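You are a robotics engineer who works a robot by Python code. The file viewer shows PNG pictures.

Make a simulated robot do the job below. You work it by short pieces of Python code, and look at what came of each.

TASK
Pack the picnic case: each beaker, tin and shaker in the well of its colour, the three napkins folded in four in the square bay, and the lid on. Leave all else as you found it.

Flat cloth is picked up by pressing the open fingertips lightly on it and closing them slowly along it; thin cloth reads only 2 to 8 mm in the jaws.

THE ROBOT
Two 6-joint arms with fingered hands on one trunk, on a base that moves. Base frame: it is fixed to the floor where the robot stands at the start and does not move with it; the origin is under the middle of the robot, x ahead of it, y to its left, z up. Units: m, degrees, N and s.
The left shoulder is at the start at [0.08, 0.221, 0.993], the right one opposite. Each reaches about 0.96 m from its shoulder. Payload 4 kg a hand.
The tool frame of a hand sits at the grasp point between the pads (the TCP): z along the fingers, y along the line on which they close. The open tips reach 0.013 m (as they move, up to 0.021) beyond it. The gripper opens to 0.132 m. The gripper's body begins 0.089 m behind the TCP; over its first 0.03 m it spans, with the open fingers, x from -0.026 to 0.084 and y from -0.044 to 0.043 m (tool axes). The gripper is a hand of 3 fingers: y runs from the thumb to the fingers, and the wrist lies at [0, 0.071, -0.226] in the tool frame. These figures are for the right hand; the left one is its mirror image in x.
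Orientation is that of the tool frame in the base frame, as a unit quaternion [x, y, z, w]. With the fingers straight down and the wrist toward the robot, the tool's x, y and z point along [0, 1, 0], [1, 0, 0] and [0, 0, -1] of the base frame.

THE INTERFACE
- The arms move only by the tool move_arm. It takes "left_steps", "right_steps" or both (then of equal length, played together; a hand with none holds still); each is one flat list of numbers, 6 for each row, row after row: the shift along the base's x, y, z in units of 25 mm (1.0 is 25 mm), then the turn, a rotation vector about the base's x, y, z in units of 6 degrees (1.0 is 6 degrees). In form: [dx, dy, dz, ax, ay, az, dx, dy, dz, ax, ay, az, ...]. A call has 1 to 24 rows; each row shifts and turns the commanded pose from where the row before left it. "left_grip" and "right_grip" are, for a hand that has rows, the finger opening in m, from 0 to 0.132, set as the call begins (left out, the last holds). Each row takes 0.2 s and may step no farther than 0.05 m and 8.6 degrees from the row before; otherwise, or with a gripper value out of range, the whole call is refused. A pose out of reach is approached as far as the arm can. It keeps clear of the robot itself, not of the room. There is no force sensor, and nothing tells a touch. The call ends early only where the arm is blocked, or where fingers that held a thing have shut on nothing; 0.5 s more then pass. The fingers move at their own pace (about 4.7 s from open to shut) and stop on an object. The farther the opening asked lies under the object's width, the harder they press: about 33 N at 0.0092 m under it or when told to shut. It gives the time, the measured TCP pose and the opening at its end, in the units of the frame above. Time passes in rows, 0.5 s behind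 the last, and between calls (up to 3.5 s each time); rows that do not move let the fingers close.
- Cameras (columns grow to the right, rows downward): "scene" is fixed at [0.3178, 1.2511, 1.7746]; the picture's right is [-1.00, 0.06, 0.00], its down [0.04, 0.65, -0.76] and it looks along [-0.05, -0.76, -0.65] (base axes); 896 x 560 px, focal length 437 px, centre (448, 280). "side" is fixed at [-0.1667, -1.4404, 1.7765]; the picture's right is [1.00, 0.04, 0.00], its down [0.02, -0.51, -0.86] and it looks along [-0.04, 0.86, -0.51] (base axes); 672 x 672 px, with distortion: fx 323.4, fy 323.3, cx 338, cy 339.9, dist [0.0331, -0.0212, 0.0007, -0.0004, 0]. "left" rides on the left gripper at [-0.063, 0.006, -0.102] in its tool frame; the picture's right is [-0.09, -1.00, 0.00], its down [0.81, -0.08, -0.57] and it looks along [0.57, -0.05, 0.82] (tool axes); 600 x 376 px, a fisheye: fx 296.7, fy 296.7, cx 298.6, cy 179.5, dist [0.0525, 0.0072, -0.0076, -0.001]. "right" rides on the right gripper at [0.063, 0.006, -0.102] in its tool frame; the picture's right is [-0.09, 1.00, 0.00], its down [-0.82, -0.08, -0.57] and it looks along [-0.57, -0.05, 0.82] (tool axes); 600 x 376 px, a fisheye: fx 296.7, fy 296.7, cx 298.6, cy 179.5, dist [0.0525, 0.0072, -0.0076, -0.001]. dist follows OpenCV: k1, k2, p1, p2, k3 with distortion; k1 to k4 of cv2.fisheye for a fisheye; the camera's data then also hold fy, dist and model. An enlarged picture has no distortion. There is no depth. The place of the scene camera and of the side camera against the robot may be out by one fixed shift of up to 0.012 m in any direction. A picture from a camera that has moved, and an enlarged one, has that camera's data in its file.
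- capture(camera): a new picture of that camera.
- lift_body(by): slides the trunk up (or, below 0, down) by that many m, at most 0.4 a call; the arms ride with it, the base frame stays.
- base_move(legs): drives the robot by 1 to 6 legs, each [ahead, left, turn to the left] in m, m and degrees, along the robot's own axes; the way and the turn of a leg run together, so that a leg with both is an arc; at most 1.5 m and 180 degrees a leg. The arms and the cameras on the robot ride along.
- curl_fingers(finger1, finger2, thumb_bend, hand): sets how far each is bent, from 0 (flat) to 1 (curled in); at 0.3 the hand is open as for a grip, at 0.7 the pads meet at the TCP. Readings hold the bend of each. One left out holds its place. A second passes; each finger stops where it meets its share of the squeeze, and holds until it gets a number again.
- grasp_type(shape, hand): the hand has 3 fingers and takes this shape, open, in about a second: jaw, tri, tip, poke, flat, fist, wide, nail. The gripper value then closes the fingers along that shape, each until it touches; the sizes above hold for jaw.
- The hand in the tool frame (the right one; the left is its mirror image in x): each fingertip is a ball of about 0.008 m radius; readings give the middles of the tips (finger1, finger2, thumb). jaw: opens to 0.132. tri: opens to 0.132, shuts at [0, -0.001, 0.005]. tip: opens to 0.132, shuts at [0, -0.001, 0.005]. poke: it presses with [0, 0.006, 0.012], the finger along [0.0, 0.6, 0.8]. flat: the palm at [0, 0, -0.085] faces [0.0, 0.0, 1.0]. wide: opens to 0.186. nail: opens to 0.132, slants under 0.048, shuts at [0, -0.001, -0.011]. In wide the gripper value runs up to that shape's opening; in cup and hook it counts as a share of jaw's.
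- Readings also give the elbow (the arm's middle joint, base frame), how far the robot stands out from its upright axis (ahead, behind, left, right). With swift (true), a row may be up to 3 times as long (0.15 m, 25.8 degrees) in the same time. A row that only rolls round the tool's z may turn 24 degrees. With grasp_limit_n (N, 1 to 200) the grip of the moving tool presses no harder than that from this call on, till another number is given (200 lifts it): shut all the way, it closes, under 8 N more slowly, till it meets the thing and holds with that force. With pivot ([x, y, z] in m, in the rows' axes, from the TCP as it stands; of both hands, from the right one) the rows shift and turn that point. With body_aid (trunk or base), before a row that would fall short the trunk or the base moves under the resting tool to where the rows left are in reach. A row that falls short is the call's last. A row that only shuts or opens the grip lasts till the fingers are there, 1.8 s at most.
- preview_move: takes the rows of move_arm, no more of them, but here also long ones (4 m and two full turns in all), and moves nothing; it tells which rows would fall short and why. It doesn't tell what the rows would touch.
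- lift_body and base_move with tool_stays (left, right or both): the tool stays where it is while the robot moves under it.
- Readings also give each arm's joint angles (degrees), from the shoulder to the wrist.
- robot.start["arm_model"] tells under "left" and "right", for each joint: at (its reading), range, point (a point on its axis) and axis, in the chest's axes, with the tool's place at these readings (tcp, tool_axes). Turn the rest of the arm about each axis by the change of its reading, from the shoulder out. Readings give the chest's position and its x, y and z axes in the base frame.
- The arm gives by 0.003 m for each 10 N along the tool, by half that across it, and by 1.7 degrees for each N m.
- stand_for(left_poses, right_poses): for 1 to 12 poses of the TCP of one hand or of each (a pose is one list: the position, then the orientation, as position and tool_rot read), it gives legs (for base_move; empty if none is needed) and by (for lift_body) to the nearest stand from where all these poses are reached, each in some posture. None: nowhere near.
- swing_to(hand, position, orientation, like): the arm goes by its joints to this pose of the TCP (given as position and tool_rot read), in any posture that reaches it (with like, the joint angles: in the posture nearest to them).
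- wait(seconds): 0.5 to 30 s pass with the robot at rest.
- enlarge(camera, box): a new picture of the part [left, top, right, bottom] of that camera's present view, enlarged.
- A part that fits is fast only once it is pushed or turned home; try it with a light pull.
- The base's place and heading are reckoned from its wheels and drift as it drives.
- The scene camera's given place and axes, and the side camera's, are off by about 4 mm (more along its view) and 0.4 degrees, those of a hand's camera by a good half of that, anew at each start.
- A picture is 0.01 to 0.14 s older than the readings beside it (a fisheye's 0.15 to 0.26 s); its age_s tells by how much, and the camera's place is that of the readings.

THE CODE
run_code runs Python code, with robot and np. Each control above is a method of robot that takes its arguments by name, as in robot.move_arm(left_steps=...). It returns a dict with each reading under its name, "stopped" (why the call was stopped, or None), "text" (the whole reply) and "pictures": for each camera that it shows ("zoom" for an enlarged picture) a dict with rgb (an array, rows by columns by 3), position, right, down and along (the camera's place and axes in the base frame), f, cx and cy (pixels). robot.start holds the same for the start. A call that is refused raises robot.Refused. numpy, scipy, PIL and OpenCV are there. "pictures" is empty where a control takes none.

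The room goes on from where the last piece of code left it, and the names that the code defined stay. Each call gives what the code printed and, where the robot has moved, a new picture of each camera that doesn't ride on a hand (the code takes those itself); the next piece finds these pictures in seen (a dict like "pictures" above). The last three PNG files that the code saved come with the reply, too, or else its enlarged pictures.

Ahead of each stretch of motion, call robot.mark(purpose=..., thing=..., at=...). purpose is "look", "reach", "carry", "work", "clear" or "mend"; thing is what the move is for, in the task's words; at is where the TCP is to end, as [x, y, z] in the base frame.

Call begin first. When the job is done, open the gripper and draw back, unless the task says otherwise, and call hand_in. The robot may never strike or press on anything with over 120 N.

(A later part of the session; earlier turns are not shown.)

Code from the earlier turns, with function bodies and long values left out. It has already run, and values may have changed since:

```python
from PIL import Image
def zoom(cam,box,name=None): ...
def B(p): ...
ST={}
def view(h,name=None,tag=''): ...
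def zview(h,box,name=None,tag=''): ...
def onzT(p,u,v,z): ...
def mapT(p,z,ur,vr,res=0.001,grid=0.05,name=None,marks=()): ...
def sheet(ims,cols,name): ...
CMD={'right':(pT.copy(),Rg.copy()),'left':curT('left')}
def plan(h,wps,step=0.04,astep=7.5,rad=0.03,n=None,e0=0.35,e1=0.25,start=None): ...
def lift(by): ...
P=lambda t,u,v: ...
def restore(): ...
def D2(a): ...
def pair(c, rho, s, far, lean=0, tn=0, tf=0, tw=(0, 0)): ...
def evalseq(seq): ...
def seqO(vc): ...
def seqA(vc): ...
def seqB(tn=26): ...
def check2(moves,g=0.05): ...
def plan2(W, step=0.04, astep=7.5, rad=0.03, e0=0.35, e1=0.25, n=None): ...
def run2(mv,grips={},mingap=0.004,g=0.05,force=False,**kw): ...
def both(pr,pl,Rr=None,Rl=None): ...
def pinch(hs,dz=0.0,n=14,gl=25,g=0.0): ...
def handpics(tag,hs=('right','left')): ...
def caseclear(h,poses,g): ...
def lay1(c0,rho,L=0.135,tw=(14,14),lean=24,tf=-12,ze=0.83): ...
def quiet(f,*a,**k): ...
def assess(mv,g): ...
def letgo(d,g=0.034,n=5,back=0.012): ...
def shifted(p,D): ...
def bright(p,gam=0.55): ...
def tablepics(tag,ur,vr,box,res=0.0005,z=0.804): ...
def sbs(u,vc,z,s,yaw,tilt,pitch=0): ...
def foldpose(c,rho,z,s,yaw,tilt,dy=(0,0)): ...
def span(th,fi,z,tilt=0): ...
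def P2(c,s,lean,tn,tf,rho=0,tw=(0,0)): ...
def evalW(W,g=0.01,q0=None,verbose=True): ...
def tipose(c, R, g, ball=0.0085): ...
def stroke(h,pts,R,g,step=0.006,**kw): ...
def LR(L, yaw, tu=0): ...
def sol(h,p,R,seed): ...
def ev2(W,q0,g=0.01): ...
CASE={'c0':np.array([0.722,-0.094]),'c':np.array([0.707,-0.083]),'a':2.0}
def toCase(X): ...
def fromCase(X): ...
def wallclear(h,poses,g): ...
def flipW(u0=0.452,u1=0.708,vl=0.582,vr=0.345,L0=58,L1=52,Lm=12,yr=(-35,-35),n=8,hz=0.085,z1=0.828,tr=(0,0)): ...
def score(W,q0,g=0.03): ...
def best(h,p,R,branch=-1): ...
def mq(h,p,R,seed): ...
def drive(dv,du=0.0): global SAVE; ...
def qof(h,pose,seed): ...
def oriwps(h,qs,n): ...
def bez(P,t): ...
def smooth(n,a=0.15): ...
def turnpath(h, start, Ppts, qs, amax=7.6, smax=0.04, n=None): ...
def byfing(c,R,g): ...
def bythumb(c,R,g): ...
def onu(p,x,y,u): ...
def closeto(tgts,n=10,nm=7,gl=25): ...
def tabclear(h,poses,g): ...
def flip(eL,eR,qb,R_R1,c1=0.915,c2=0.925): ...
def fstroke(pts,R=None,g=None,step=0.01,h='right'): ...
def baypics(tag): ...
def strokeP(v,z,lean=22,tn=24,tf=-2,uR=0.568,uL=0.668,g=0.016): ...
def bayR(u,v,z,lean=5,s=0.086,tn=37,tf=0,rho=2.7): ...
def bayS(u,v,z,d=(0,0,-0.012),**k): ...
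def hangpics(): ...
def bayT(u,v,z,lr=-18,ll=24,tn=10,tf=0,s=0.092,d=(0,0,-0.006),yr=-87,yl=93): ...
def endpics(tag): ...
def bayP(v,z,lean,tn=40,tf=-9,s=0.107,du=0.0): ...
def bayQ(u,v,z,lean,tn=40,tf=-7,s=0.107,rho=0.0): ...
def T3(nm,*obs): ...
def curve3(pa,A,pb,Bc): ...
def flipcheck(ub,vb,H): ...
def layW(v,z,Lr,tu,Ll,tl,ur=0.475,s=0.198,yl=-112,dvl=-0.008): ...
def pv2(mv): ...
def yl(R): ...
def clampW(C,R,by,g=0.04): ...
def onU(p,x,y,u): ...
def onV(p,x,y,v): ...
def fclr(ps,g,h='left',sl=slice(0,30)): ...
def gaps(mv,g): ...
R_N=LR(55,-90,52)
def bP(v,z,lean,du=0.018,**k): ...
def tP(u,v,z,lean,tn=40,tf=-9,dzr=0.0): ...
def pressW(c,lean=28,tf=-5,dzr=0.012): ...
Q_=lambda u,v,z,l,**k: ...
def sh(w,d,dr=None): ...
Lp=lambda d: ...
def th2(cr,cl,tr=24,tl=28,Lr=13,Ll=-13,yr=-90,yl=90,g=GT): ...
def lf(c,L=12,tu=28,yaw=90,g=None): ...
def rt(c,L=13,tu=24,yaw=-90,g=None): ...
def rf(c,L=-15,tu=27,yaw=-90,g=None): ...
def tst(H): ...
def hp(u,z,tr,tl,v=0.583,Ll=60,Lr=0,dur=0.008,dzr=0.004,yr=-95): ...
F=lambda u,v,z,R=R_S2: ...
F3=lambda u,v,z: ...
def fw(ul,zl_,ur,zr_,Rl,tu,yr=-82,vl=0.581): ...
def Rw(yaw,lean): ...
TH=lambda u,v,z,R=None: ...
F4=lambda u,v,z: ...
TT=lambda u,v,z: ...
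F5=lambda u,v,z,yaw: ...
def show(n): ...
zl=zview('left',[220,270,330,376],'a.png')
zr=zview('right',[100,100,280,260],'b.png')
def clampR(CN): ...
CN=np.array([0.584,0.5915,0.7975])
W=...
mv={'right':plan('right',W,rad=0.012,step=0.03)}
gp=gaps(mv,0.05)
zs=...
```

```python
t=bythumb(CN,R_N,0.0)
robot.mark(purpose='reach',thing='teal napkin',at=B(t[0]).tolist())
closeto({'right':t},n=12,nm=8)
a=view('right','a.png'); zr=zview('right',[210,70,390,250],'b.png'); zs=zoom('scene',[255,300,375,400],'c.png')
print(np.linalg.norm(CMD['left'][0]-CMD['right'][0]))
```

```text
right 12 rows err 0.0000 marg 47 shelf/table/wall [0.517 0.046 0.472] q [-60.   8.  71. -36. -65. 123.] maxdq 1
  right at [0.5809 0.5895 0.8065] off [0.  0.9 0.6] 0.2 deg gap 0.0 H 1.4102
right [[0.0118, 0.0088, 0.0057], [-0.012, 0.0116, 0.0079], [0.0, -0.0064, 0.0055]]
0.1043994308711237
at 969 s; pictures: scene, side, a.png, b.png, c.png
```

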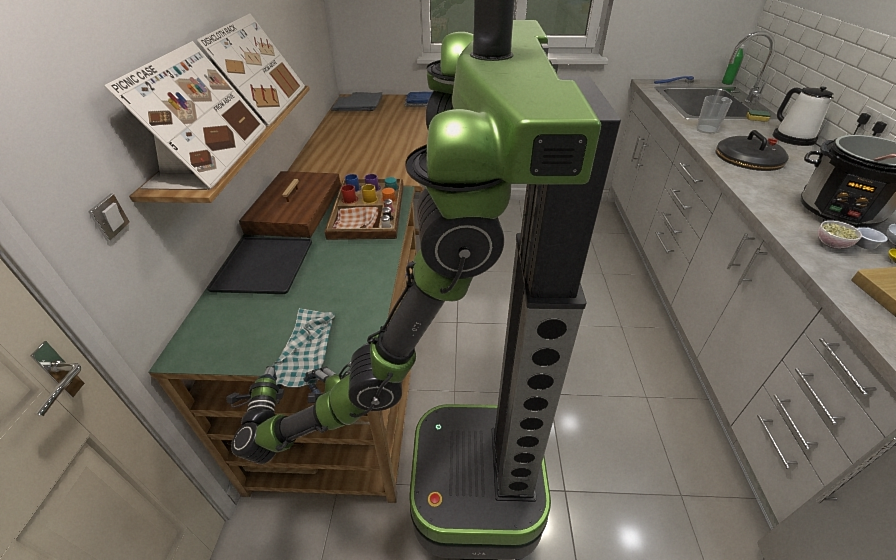

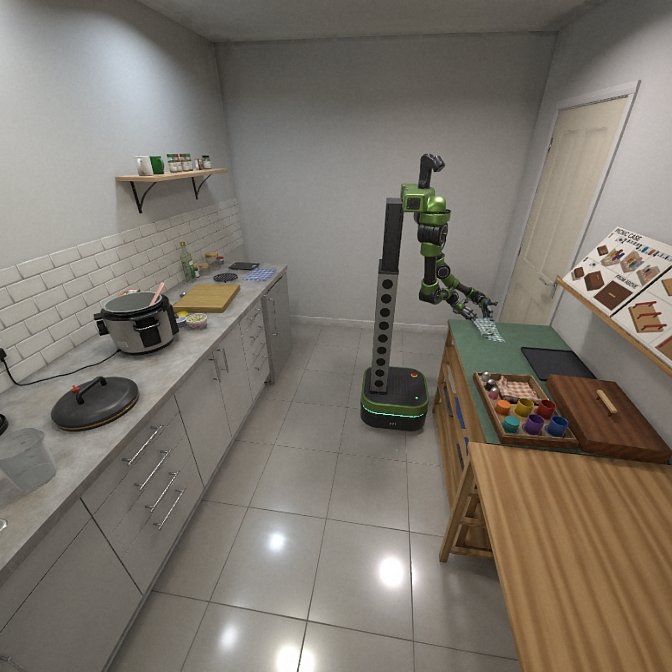

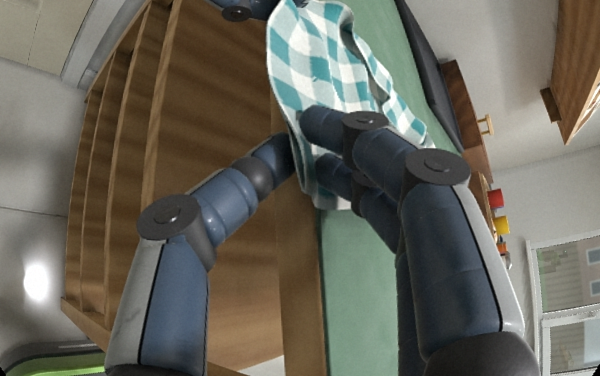

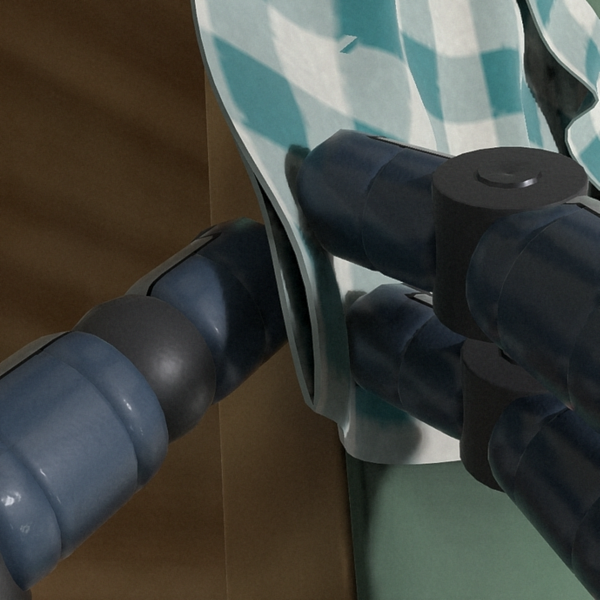

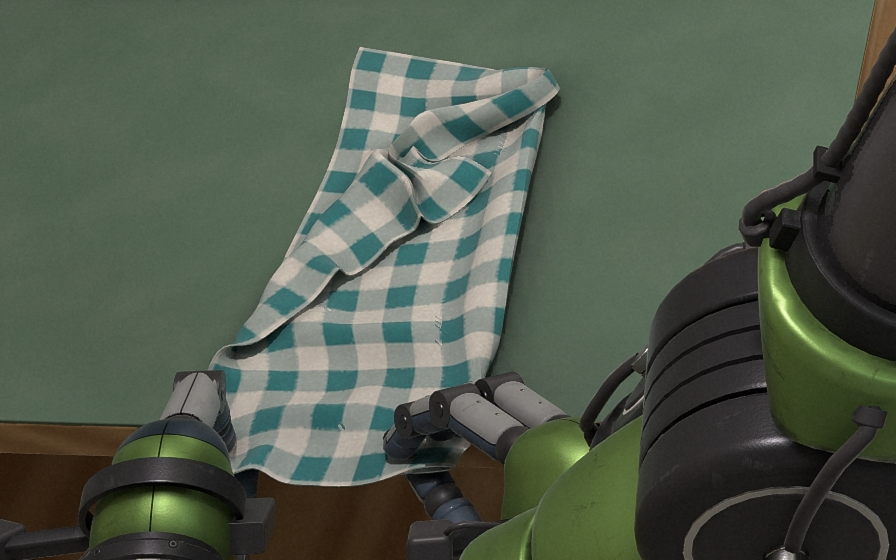

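```python
SO=0.106
W=[P2([0.65,0.51,0.985],SO,32,46,-12),P2([0.645,0.411,1.13],SO,5,40,-9)]
robot.mark(purpose='carry',thing='teal napkin',at=B(W[-1]['left'][0]).tolist())
lift(0.085); SAVE={k:ST[k] for k in ('chest position','chest axes')}
mv=plan2(W,step=0.04,rad=0.05)
gp=gaps(mv,0.0); print(len(mv['left']),gp,[round(float(np.linalg.norm(a[0]-b[0])),3) for a,b in zip(mv['left'],mv['right'])])
if pv2(mv) and min(gp)>0.006:
    run2(mv,g=0.0)
zs=zoom('scene',[255,220,395,380],'b.png'); zd=zoom('side',[450,255,540,350],'c.png')
```

```text
right off [ 0.5  1.  -0.1]
left off [ 0.2 -0.3  0.3]
10 [0.027, 0.034, 0.039, 0.038, 0.036, 0.035, 0.033, 0.032, 0.031, 0.031] [0.105, 0.105, 0.105, 0.106, 0.106, 0.106, 0.106, 0.106, 0.106, 0.106]
PV: ['every row is in reach']
right 10 rows err 0.0000 marg 7 shelf/table/wall [0.269 0.118 0.435] q [-13. -11. 140.  27. -86.  97.] maxdq 11
left 10 rows err 0.0001 marg 23 shelf/table/wall [0.132 0.155 0.263] q [-28.  30.  93.  35. -92. 125.] maxdq 12
arm gap 0.027 at row 0 (np.int64(69), np.int64(71))
right 10 rows err 0.0000 marg 7 shelf/table/wall [0.269 0.118 0.435] q [-13. -11. 140.  27. -86.  97.] maxdq 11
left 10 rows err 0.0001 marg 23 shelf/table/wall [0.132 0.155 0.263] q [-28.  30.  93.  35. -92. 125.] maxdq 12
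  right at [0.593  0.4119 1.1308] off [1.  0.9 0.8] 0.1 deg gap 0.0 H 1.494
  left at [0.6982 0.4099 1.1303] off [ 0.2 -1.1  0.3] 0.2 deg gap 0.0 H 1.494
at 974 s; pictures: scene, side, b.png, c.png
```

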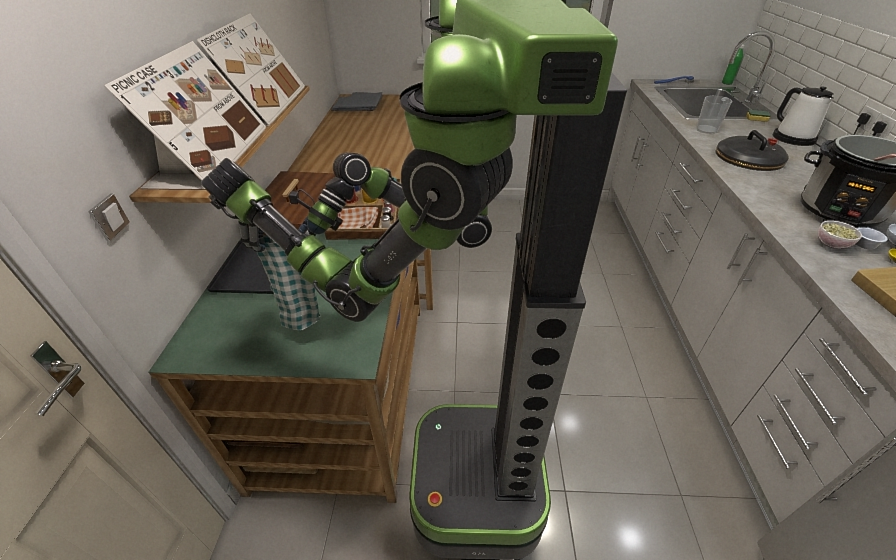

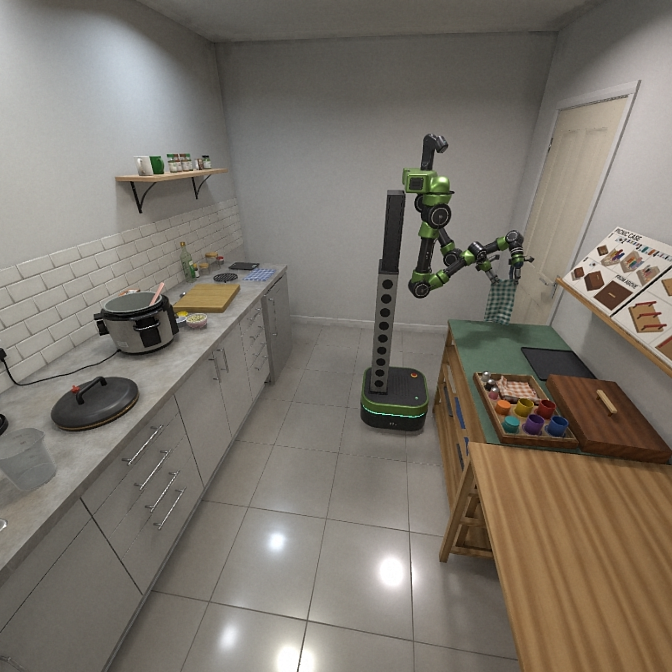

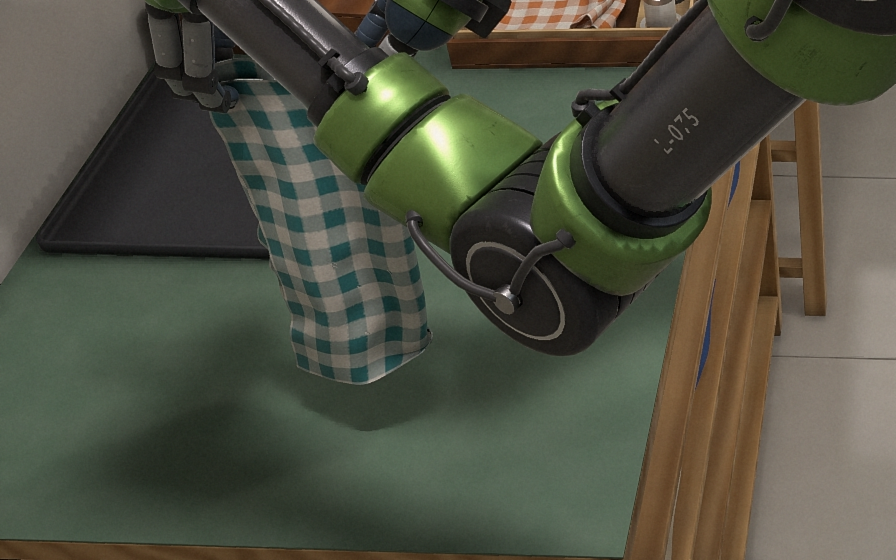

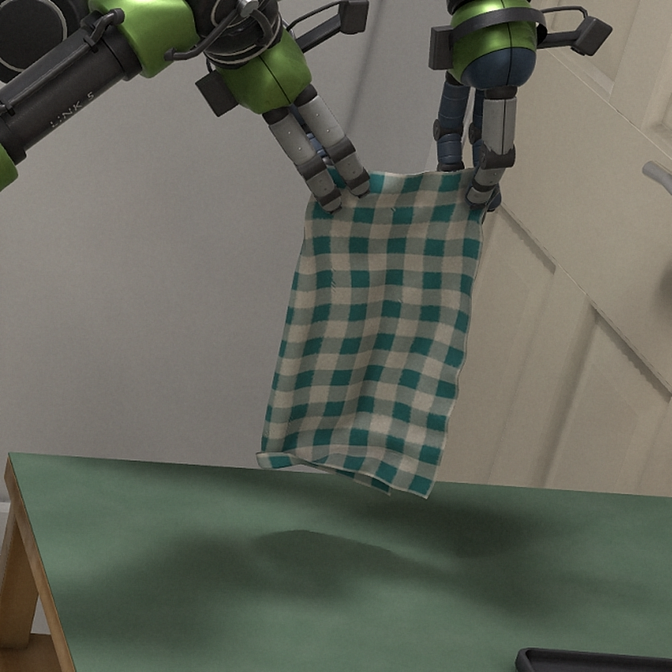

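```python
zs=zoom('scene',[272,295,332,340],'a.png'); zd=zoom('side',[478,298,518,332],'b.png')
A=[view(h,None,'hang') for h in ('right','left')]; sheet([Image.fromarray(a['rgb']) for a in A],2,'c.png')
```

```text
at 974 s; pictures: a.png, b.png, c.png
```

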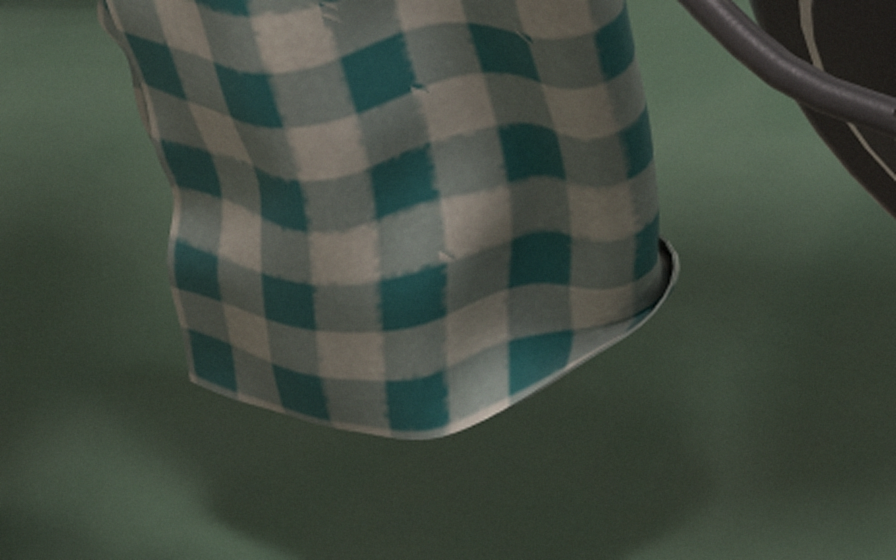

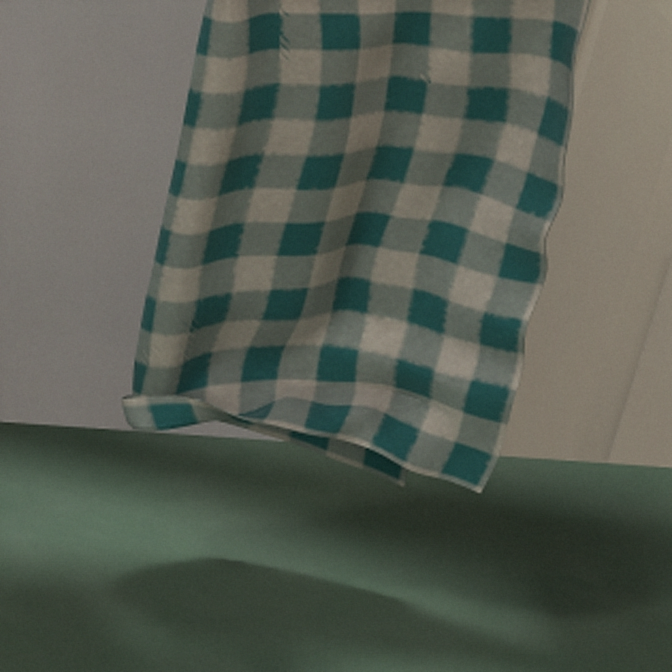

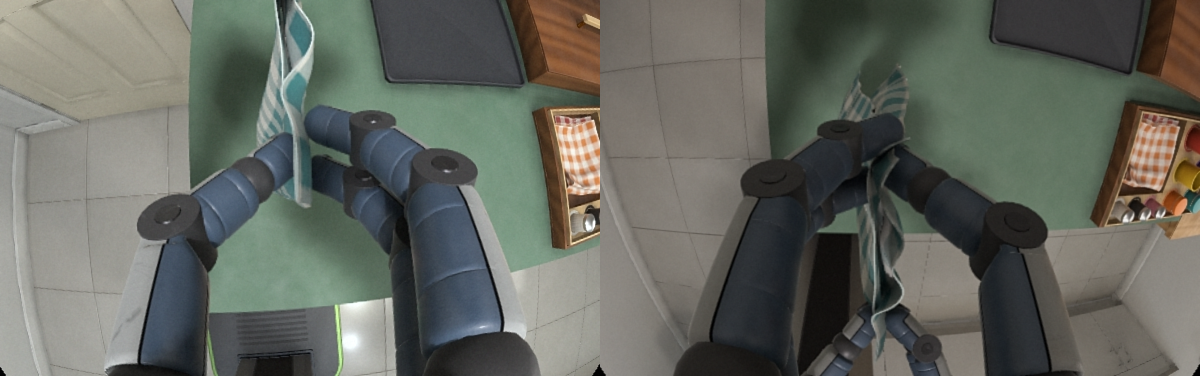

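```python
zl=zview('left',[220,40,340,160],'a.png')
```

```text
at 974 s; pictures: a.png
```

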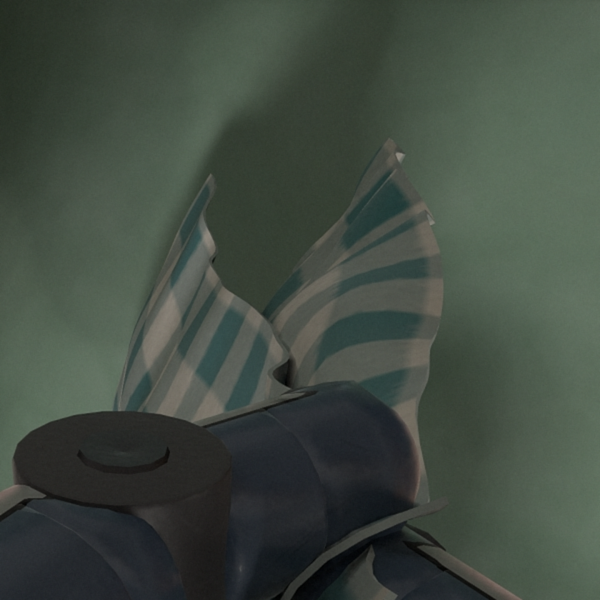

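```python
T3('lower',(zl,211,174),(zd,403,485)); T3('lower',(zl,211,174),(zs,191,381)); T3('lower',(zd,403,485),(zs,191,381))
T3('top',(zl,389,138),(zd,482,492))
T3('fold',(zs,678,262),(zd,124,405))
print(CASE)
```

```text
lower [0.71   0.4287 0.8554] [0.0041, 0.0041]
lower [0.7034 0.4289 0.8494] [0.0027, 0.0027]
lower [0.7074 0.426  0.8522] [0.0067, 0.0067]
top [0.7237 0.3846 0.8758] [0.0034, 0.0034]
fold [0.5891 0.4161 0.8856] [0.0062, 0.0062]
{'c0': array([ 0.722, -0.094]), 'c': array([ 0.7095, -0.0738]), 'a': 3.0}
at 974 s; pictures: none, as the robot has not moved
```

```python
W=[P2([0.641,0.392,1.085],SO,5,40,-9,rho=1),P2([0.638,0.355,1.04],SO,6,40,-9,rho=2),P2([0.636,0.318,1.008],SO,6,40,-9,rho=3)]
mv=plan2(W,step=0.025,rad=0.03)
gp=gaps(mv,0.0); print(len(mv['left']),gp)
if pv2(mv) and min(gp)>0.006:
    robot.mark(purpose='carry',thing='teal napkin',at=B(W[-1]['left'][0]).tolist())
    run2(mv,g=0.0)
zs=zoom('scene',[255,270,365,360],'a.png'); zd=zoom('side',[465,290,535,350],'b.png')
A=[view(h,None,'hang') for h in ('right','left')]; sheet([Image.fromarray(a['rgb']) for a in A],2,'c.png')
```

```text
9 [0.031, 0.031, 0.031, 0.031, 0.031, 0.031, 0.031, 0.031, 0.031]
PV: ['every row is in reach']
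right 9 rows err 0.0000 marg 7 shelf/table/wall [0.257 0.253 0.436] q [ 10. -20. 126.  42. -80.  64.] maxdq 5
left 9 rows err 0.0001 marg 25 shelf/table/wall [0.097 0.278 0.264] q [-36.  30.  72.  32. -68. 122.] maxdq 4
arm gap 0.031 at row 8 (np.int64(55), np.int64(63))
right 9 rows err 0.0000 marg 7 shelf/table/wall [0.257 0.253 0.436] q [ 10. -20. 126.  42. -80.  64.] maxdq 5
left 9 rows err 0.0001 marg 25 shelf/table/wall [0.097 0.278 0.264] q [-36.  30.  72.  32. -68. 122.] maxdq 4
  right at [0.5835 0.3157 1.0081] off [0.4 0.5 0.1] 0.2 deg gap 0.0 H 1.494
  left at [0.6888 0.3202 1.0076] off [-0.1 -0.6 -0.4] 0.4 deg gap 0.0 H 1.494
at 977 s; pictures: scene, side, a.png, b.png, c.png
```

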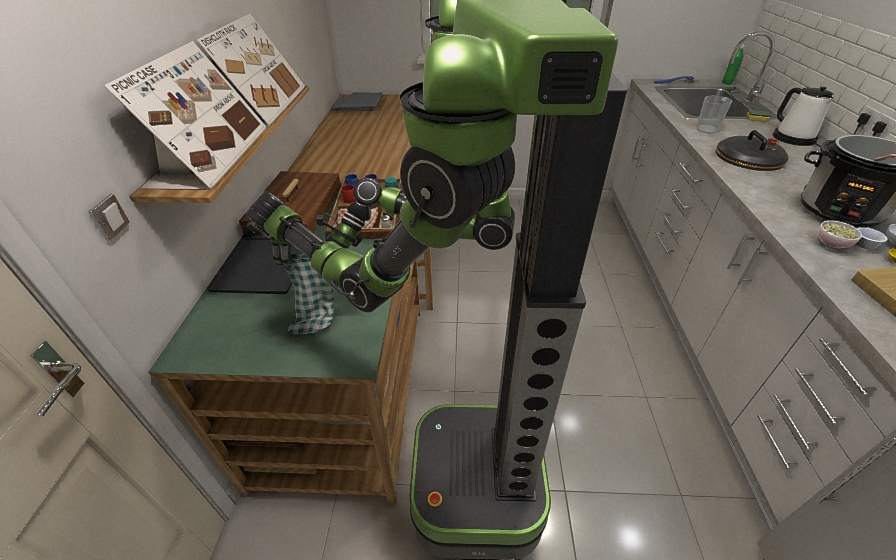

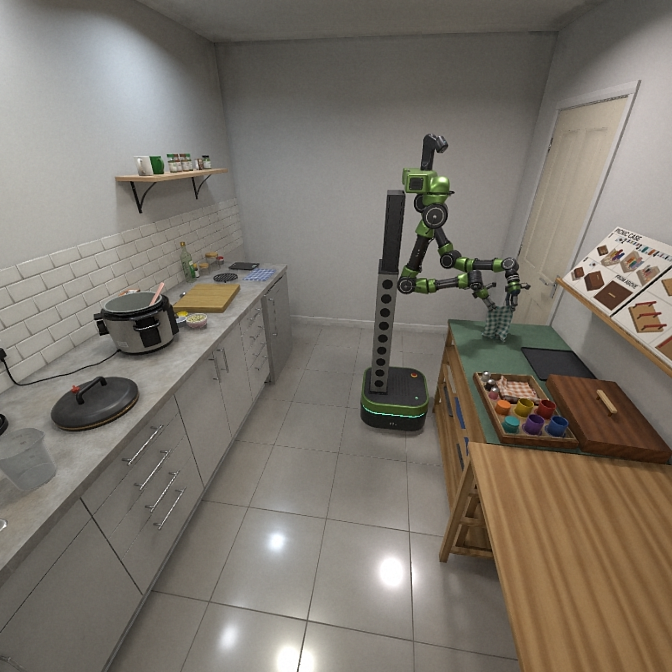

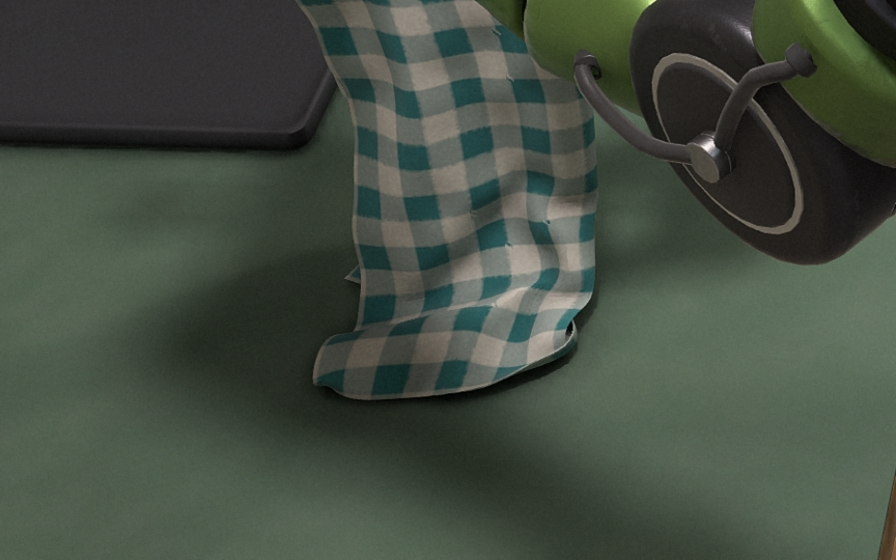

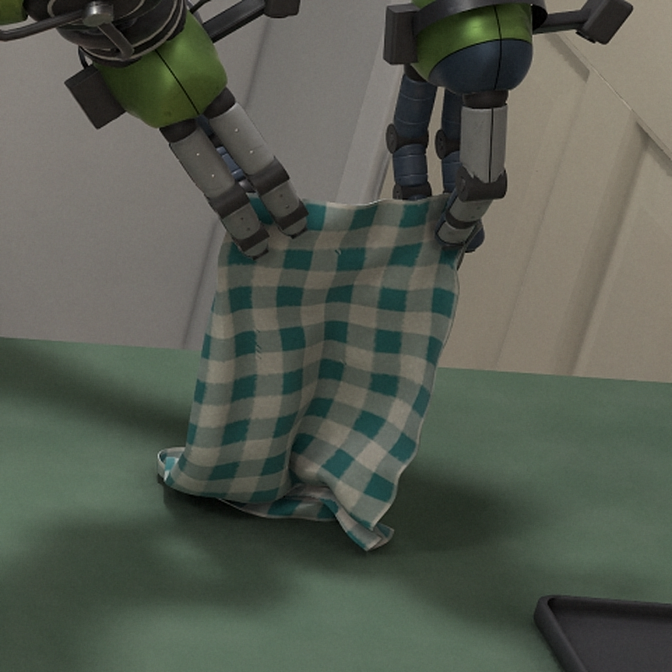

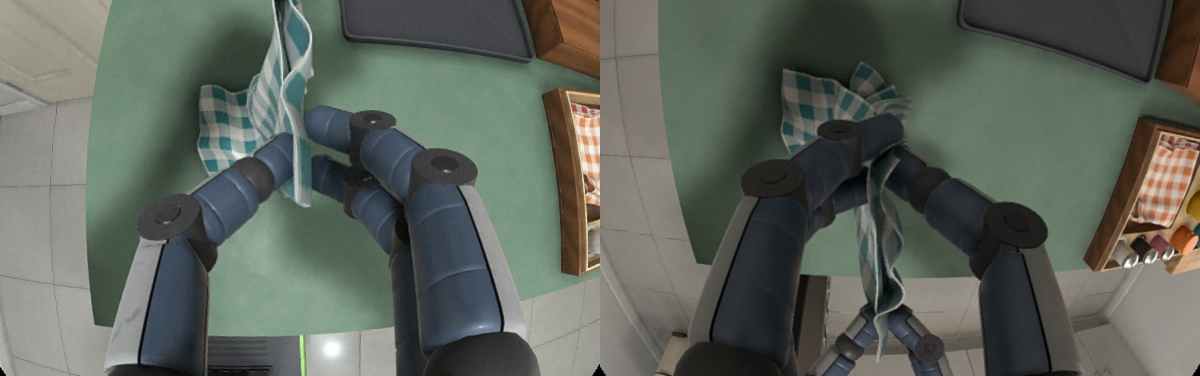

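```python
robot.mark(purpose='carry',thing='teal napkin',at=B(CMD['left'][0]+[-0.008,-0.28,0]).tolist())
drive(-0.28,-0.015)
zs=zoom('scene',[285,225,395,305],'a.png'); zd=zoom('side',[470,320,550,390],'b.png')
A=[view(h,None,'hang') for h in ('right','left')]; sheet([Image.fromarray(a['rgb']) for a in A],2,'c.png')
```

```text
[0.1308, 0.217, -4.5] [0.1088 0.2221 1.494 ] {'right': [0.577, 0.034, 1.008], 'left': [0.683, 0.039, 1.007]}
at 980 s; pictures: scene, side, a.png, b.png, c.png
```

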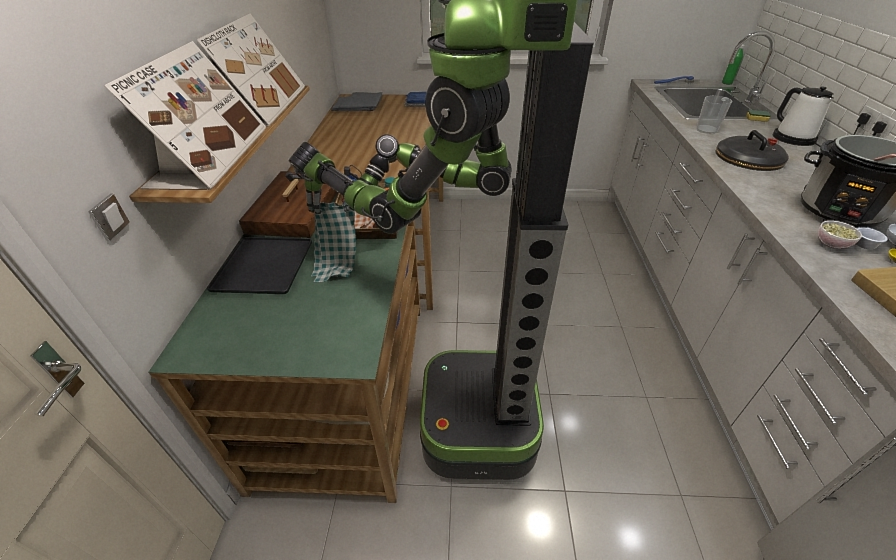

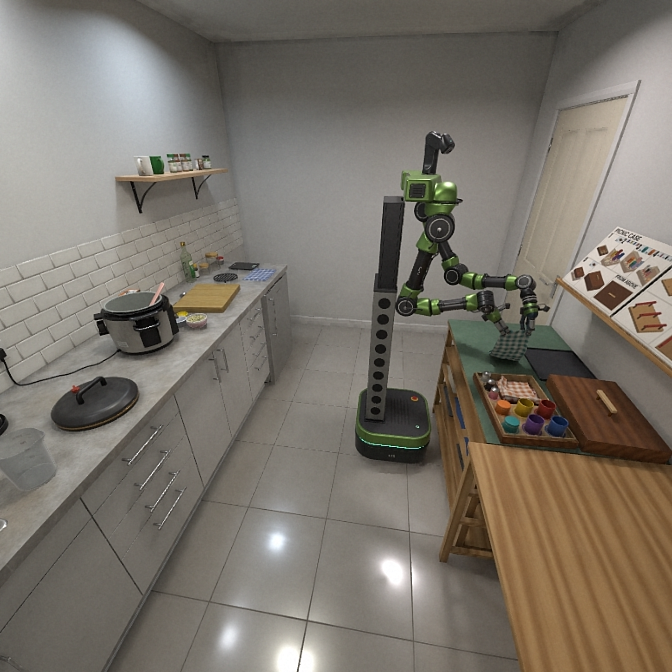

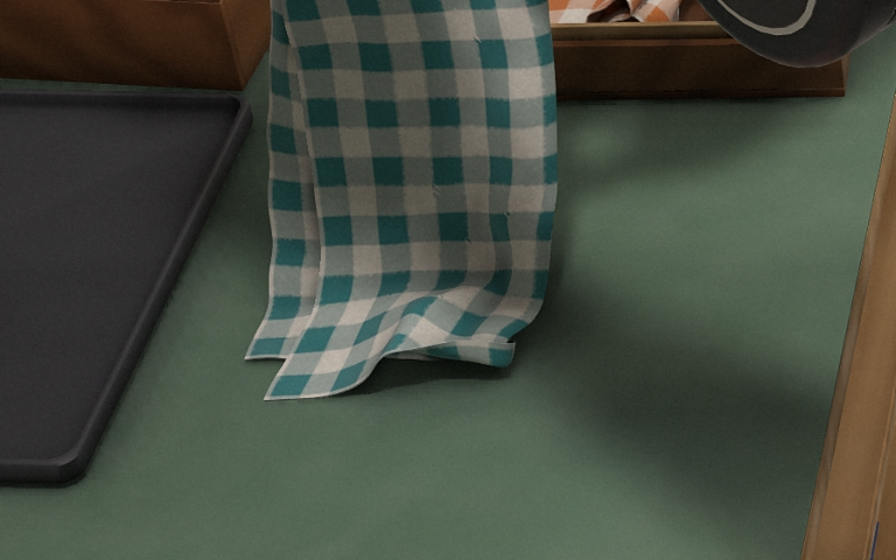

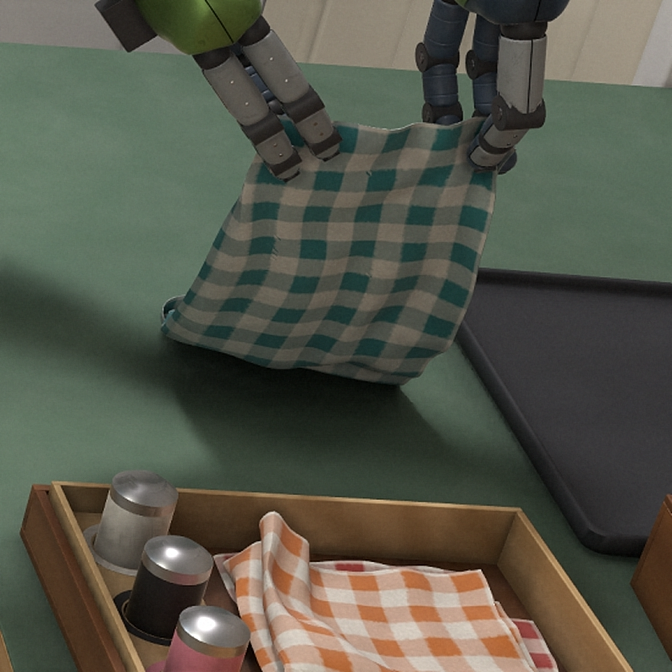

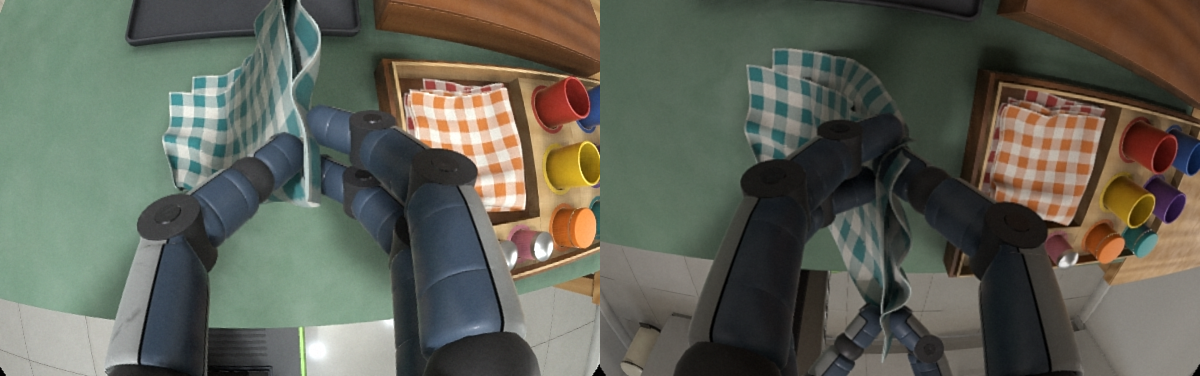

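```python
ar,al=A
cL_=T3('L',(ar,169,93),(al,147,65)); cT_=T3('T',(ar,192,77),(al,173,48))
print(cL_-cT_,np.linalg.norm(cL_-cT_))
for nm,x,y in (('L',264,400),('T',245,358),('fold',512,362)): print(nm,onzT(zs,x,y,0.802))
for nm,x,y in (('L',169,93),('T',192,77),('fold',180,190)): print(nm,onzT(ar,x,y,0.802))
zr=zview('right',[145,55,285,205],'a.png'); zl=zview('left',[125,30,285,190],'b.png')
mapT(ar,0.803,(0.50,0.78),(-0.02,0.26),res=0.0005,grid=0.02,name='c.png')
```

```text
L [0.694  0.1776 0.8067] [0.0012, 0.0012]
T [0.7126 0.15   0.8068] [0.0012, 0.0012]
[-0.0187  0.0276 -0.0002] 0.03331474758191374
L [0.6844 0.1807 0.802 ]
T [0.7022 0.15   0.802 ]
fold [0.5705 0.1477 0.802 ]
L [0.696  0.1809 0.802 ]
T [0.715  0.1529 0.802 ]
fold [0.5793 0.161  0.802 ]
at 980 s; pictures: a.png, b.png, c.png
```

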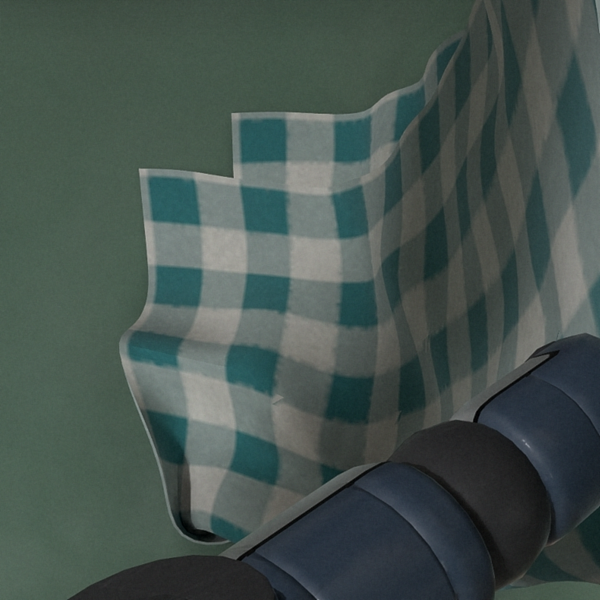

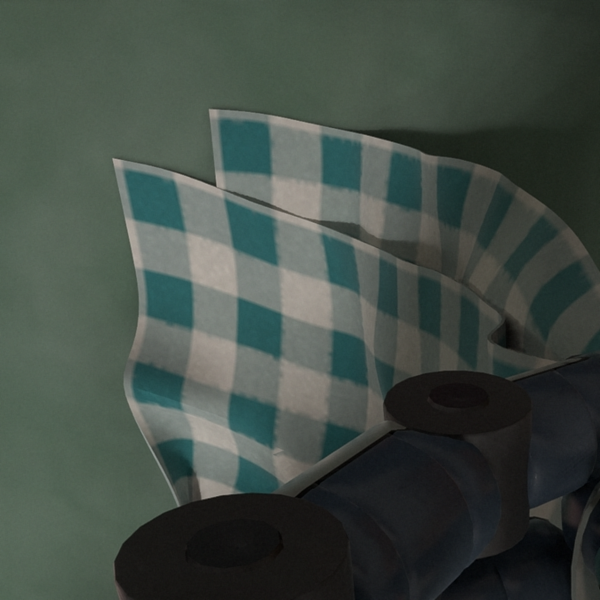

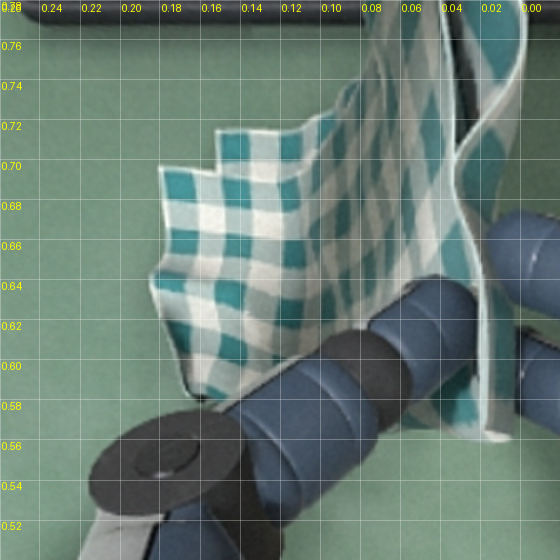

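```python
W=[P2([0.629,0.005,0.965],SO,8,40,-9,rho=3),P2([0.628,-0.035,0.925],SO,10,40,-9,rho=3),P2([0.628,-0.058,0.918],SO,10,40,-9,rho=3)]
mv=plan2(W,step=0.025,rad=0.03)
gp=gaps(mv,0.0); print(len(mv['left']),gp)
check2(mv,0.0); pv2(mv)
```

```text
8 [0.03, 0.03, 0.031, 0.031, 0.031, 0.031, 0.031, 0.031]
right 8 rows err 0.0000 marg 22 shelf/table/wall [0.266 0.162 0.451] q [ 27. -18. 110.  45. -81.  41.] maxdq 4
left 8 rows err 0.0000 marg 30 shelf/table/wall [0.104 0.187 0.279] q [-42.  43.  32.  46. -41. 105.] maxdq 7
arm gap 0.030 at row 0 (np.int64(55), np.int64(63))
PV: ['every row is in reach']
at 980 s; pictures: scene, side
```

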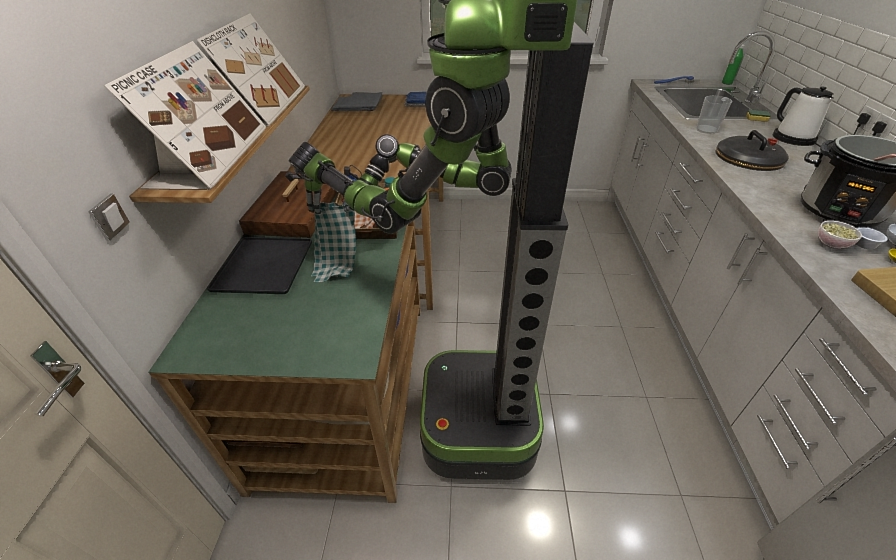

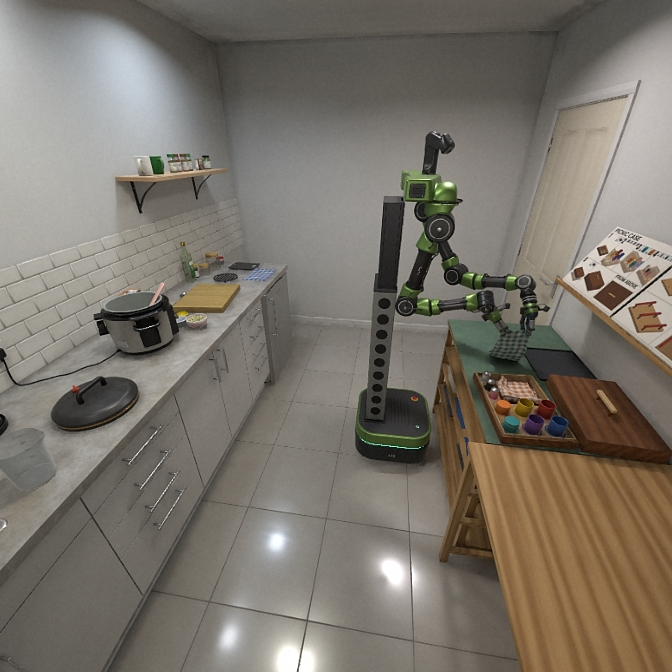

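```python
robot.mark(purpose='carry',thing='teal napkin',at=B(W[-1]['left'][0]).tolist())
run2(mv,g=0.0)
zs=zoom('scene',[295,215,395,290],'a.png'); zd=zoom('side',[470,320,550,390],'b.png')
A=[view(h,None,'hang') for h in ('right','left')]; sheet([Image.fromarray(a['rgb']) for a in A],2,'c.png')
```

```text
right 8 rows err 0.0000 marg 22 shelf/table/wall [0.266 0.162 0.451] q [ 27. -18. 110.  45. -81.  41.] maxdq 4
left 8 rows err 0.0000 marg 30 shelf/table/wall [0.104 0.187 0.279] q [-42.  43.  32.  46. -41. 105.] maxdq 7
arm gap 0.030 at row 0 (np.int64(55), np.int64(63))
right 8 rows err 0.0000 marg 22 shelf/table/wall [0.266 0.162 0.451] q [ 27. -18. 110.  45. -81.  41.] maxdq 4
left 8 rows err 0.0000 marg 30 shelf/table/wall [0.104 0.187 0.279] q [-42.  43.  32.  46. -41. 105.] maxdq 7
  right at [ 0.5748 -0.0585  0.9185] off [-0.3  2.2  0.5] 0.2 deg gap 0.0 H 1.494
  left at [ 0.6806 -0.0533  0.9189] off [-0.3  1.9  0.9] 0.3 deg gap 0.0 H 1.494
at 983 s; pictures: scene, side, a.png, b.png, c.png
```

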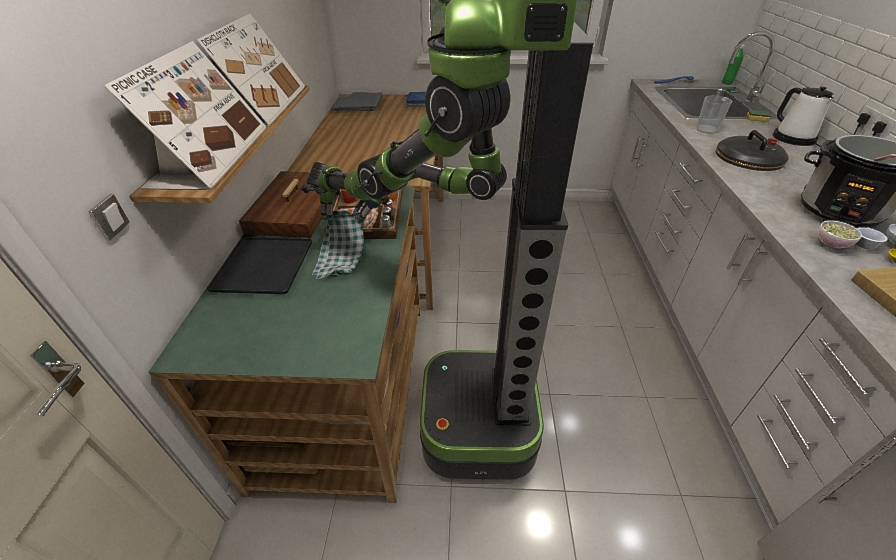

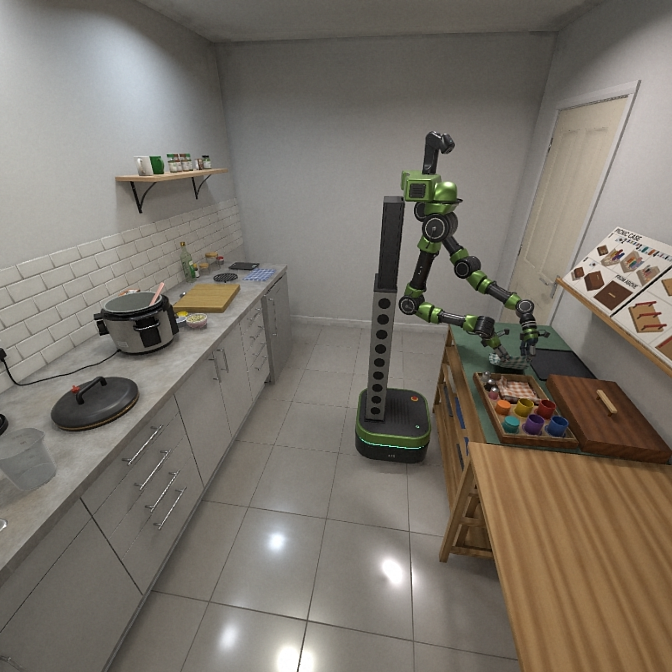

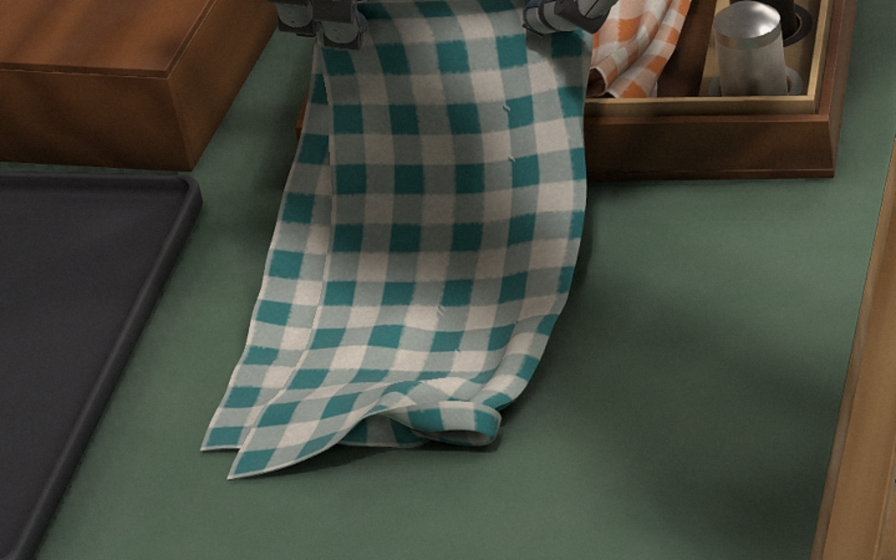

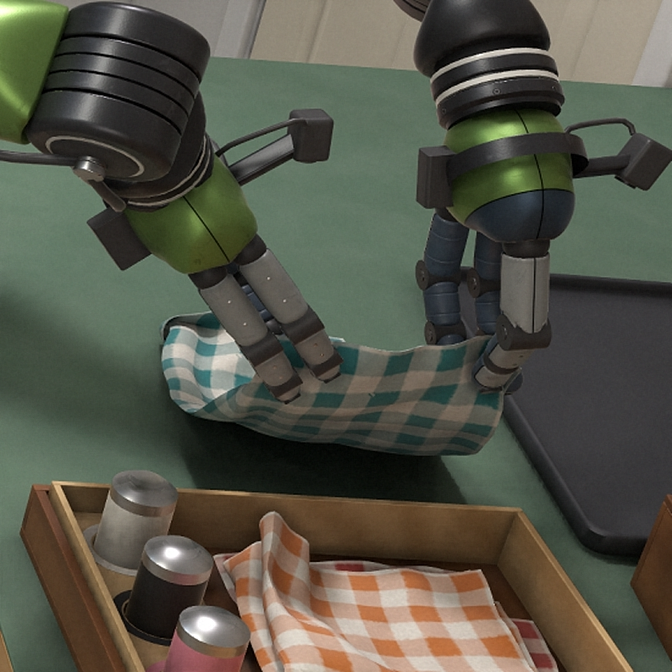

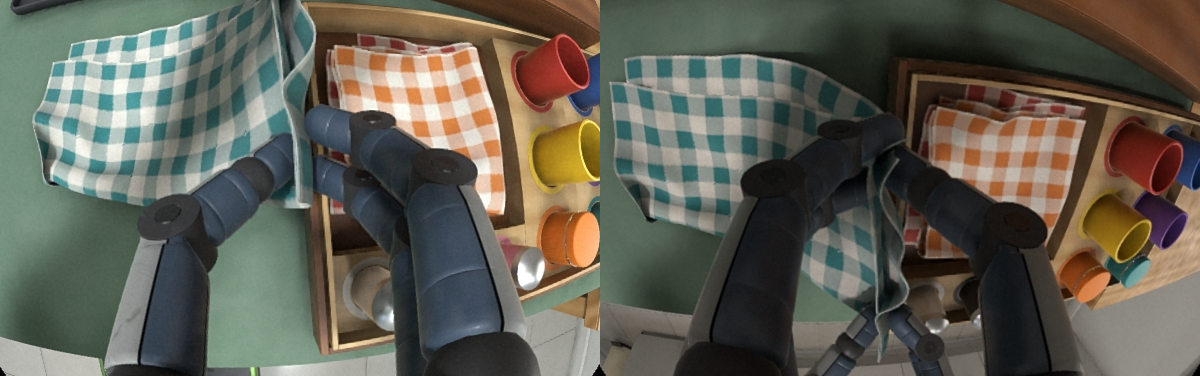

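```python
ar,al=A
print(onzT(zs,226,479,0.803),onzT(zs,200,450,0.803),onzT(ar,53,63,0.803),onzT(ar,70,42,0.803))
W=[P2([0.618,-0.052,0.975],SO,8,40,-9,rho=3),P2([0.610,-0.04,1.028],SO,6,40,-9,rho=3)]
mv=plan2(W,step=0.025,rad=0.03)
gp=gaps(mv,0.0); print(len(mv['left']),gp)
if pv2(mv) and min(gp)>0.006:
    robot.mark(purpose='carry',thing='teal napkin',at=B(W[-1]['left'][0]+[0,-0.09,0]).tolist())
    run2(mv,g=0.0)
    drive(-0.09,-0.004)
A,zs,zd=baypics('teal')
```

```text
[0.6828 0.1663 0.803 ] [0.7003 0.1465 0.803 ] [0.6944 0.1686 0.803 ] [0.7156 0.1526 0.803 ]
7 [0.031, 0.031, 0.031, 0.031, 0.031, 0.031, 0.031]
PV: ['every row is in reach']
right 7 rows err 0.0001 marg 18 shelf/table/wall [0.281 0.173 0.455] q [ 29. -19. 129.  48. -95.  54.] maxdq 4
left 7 rows err 0.0001 marg 33 shelf/table/wall [0.113 0.198 0.283] q [-44.  36.  65.  28. -63. 128.] maxdq 8
arm gap 0.031 at row 1 (np.int64(55), np.int64(63))
right 7 rows err 0.0001 marg 18 shelf/table/wall [0.281 0.173 0.455] q [ 29. -19. 129.  48. -95.  54.] maxdq 4
left 7 rows err 0.0001 marg 33 shelf/table/wall [0.113 0.198 0.283] q [-44.  36.  65.  28. -63. 128.] maxdq 8
  right at [ 0.5567 -0.0405  1.0282] off [-0.4  2.2  0.2] 0.3 deg gap 0.0 H 1.494
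  left at [ 0.6622 -0.0352  1.0299] off [-0.7  2.1  1.9] 0.2 deg gap 0.0 H 1.494
[0.116, 0.1272, -4.3] [0.1063 0.1393 1.494 ] {'right': [0.556, -0.128, 1.029], 'left': [0.661, -0.123, 1.03]}
at 987 s; pictures: scene, side, a.png, b.png, c.png
```

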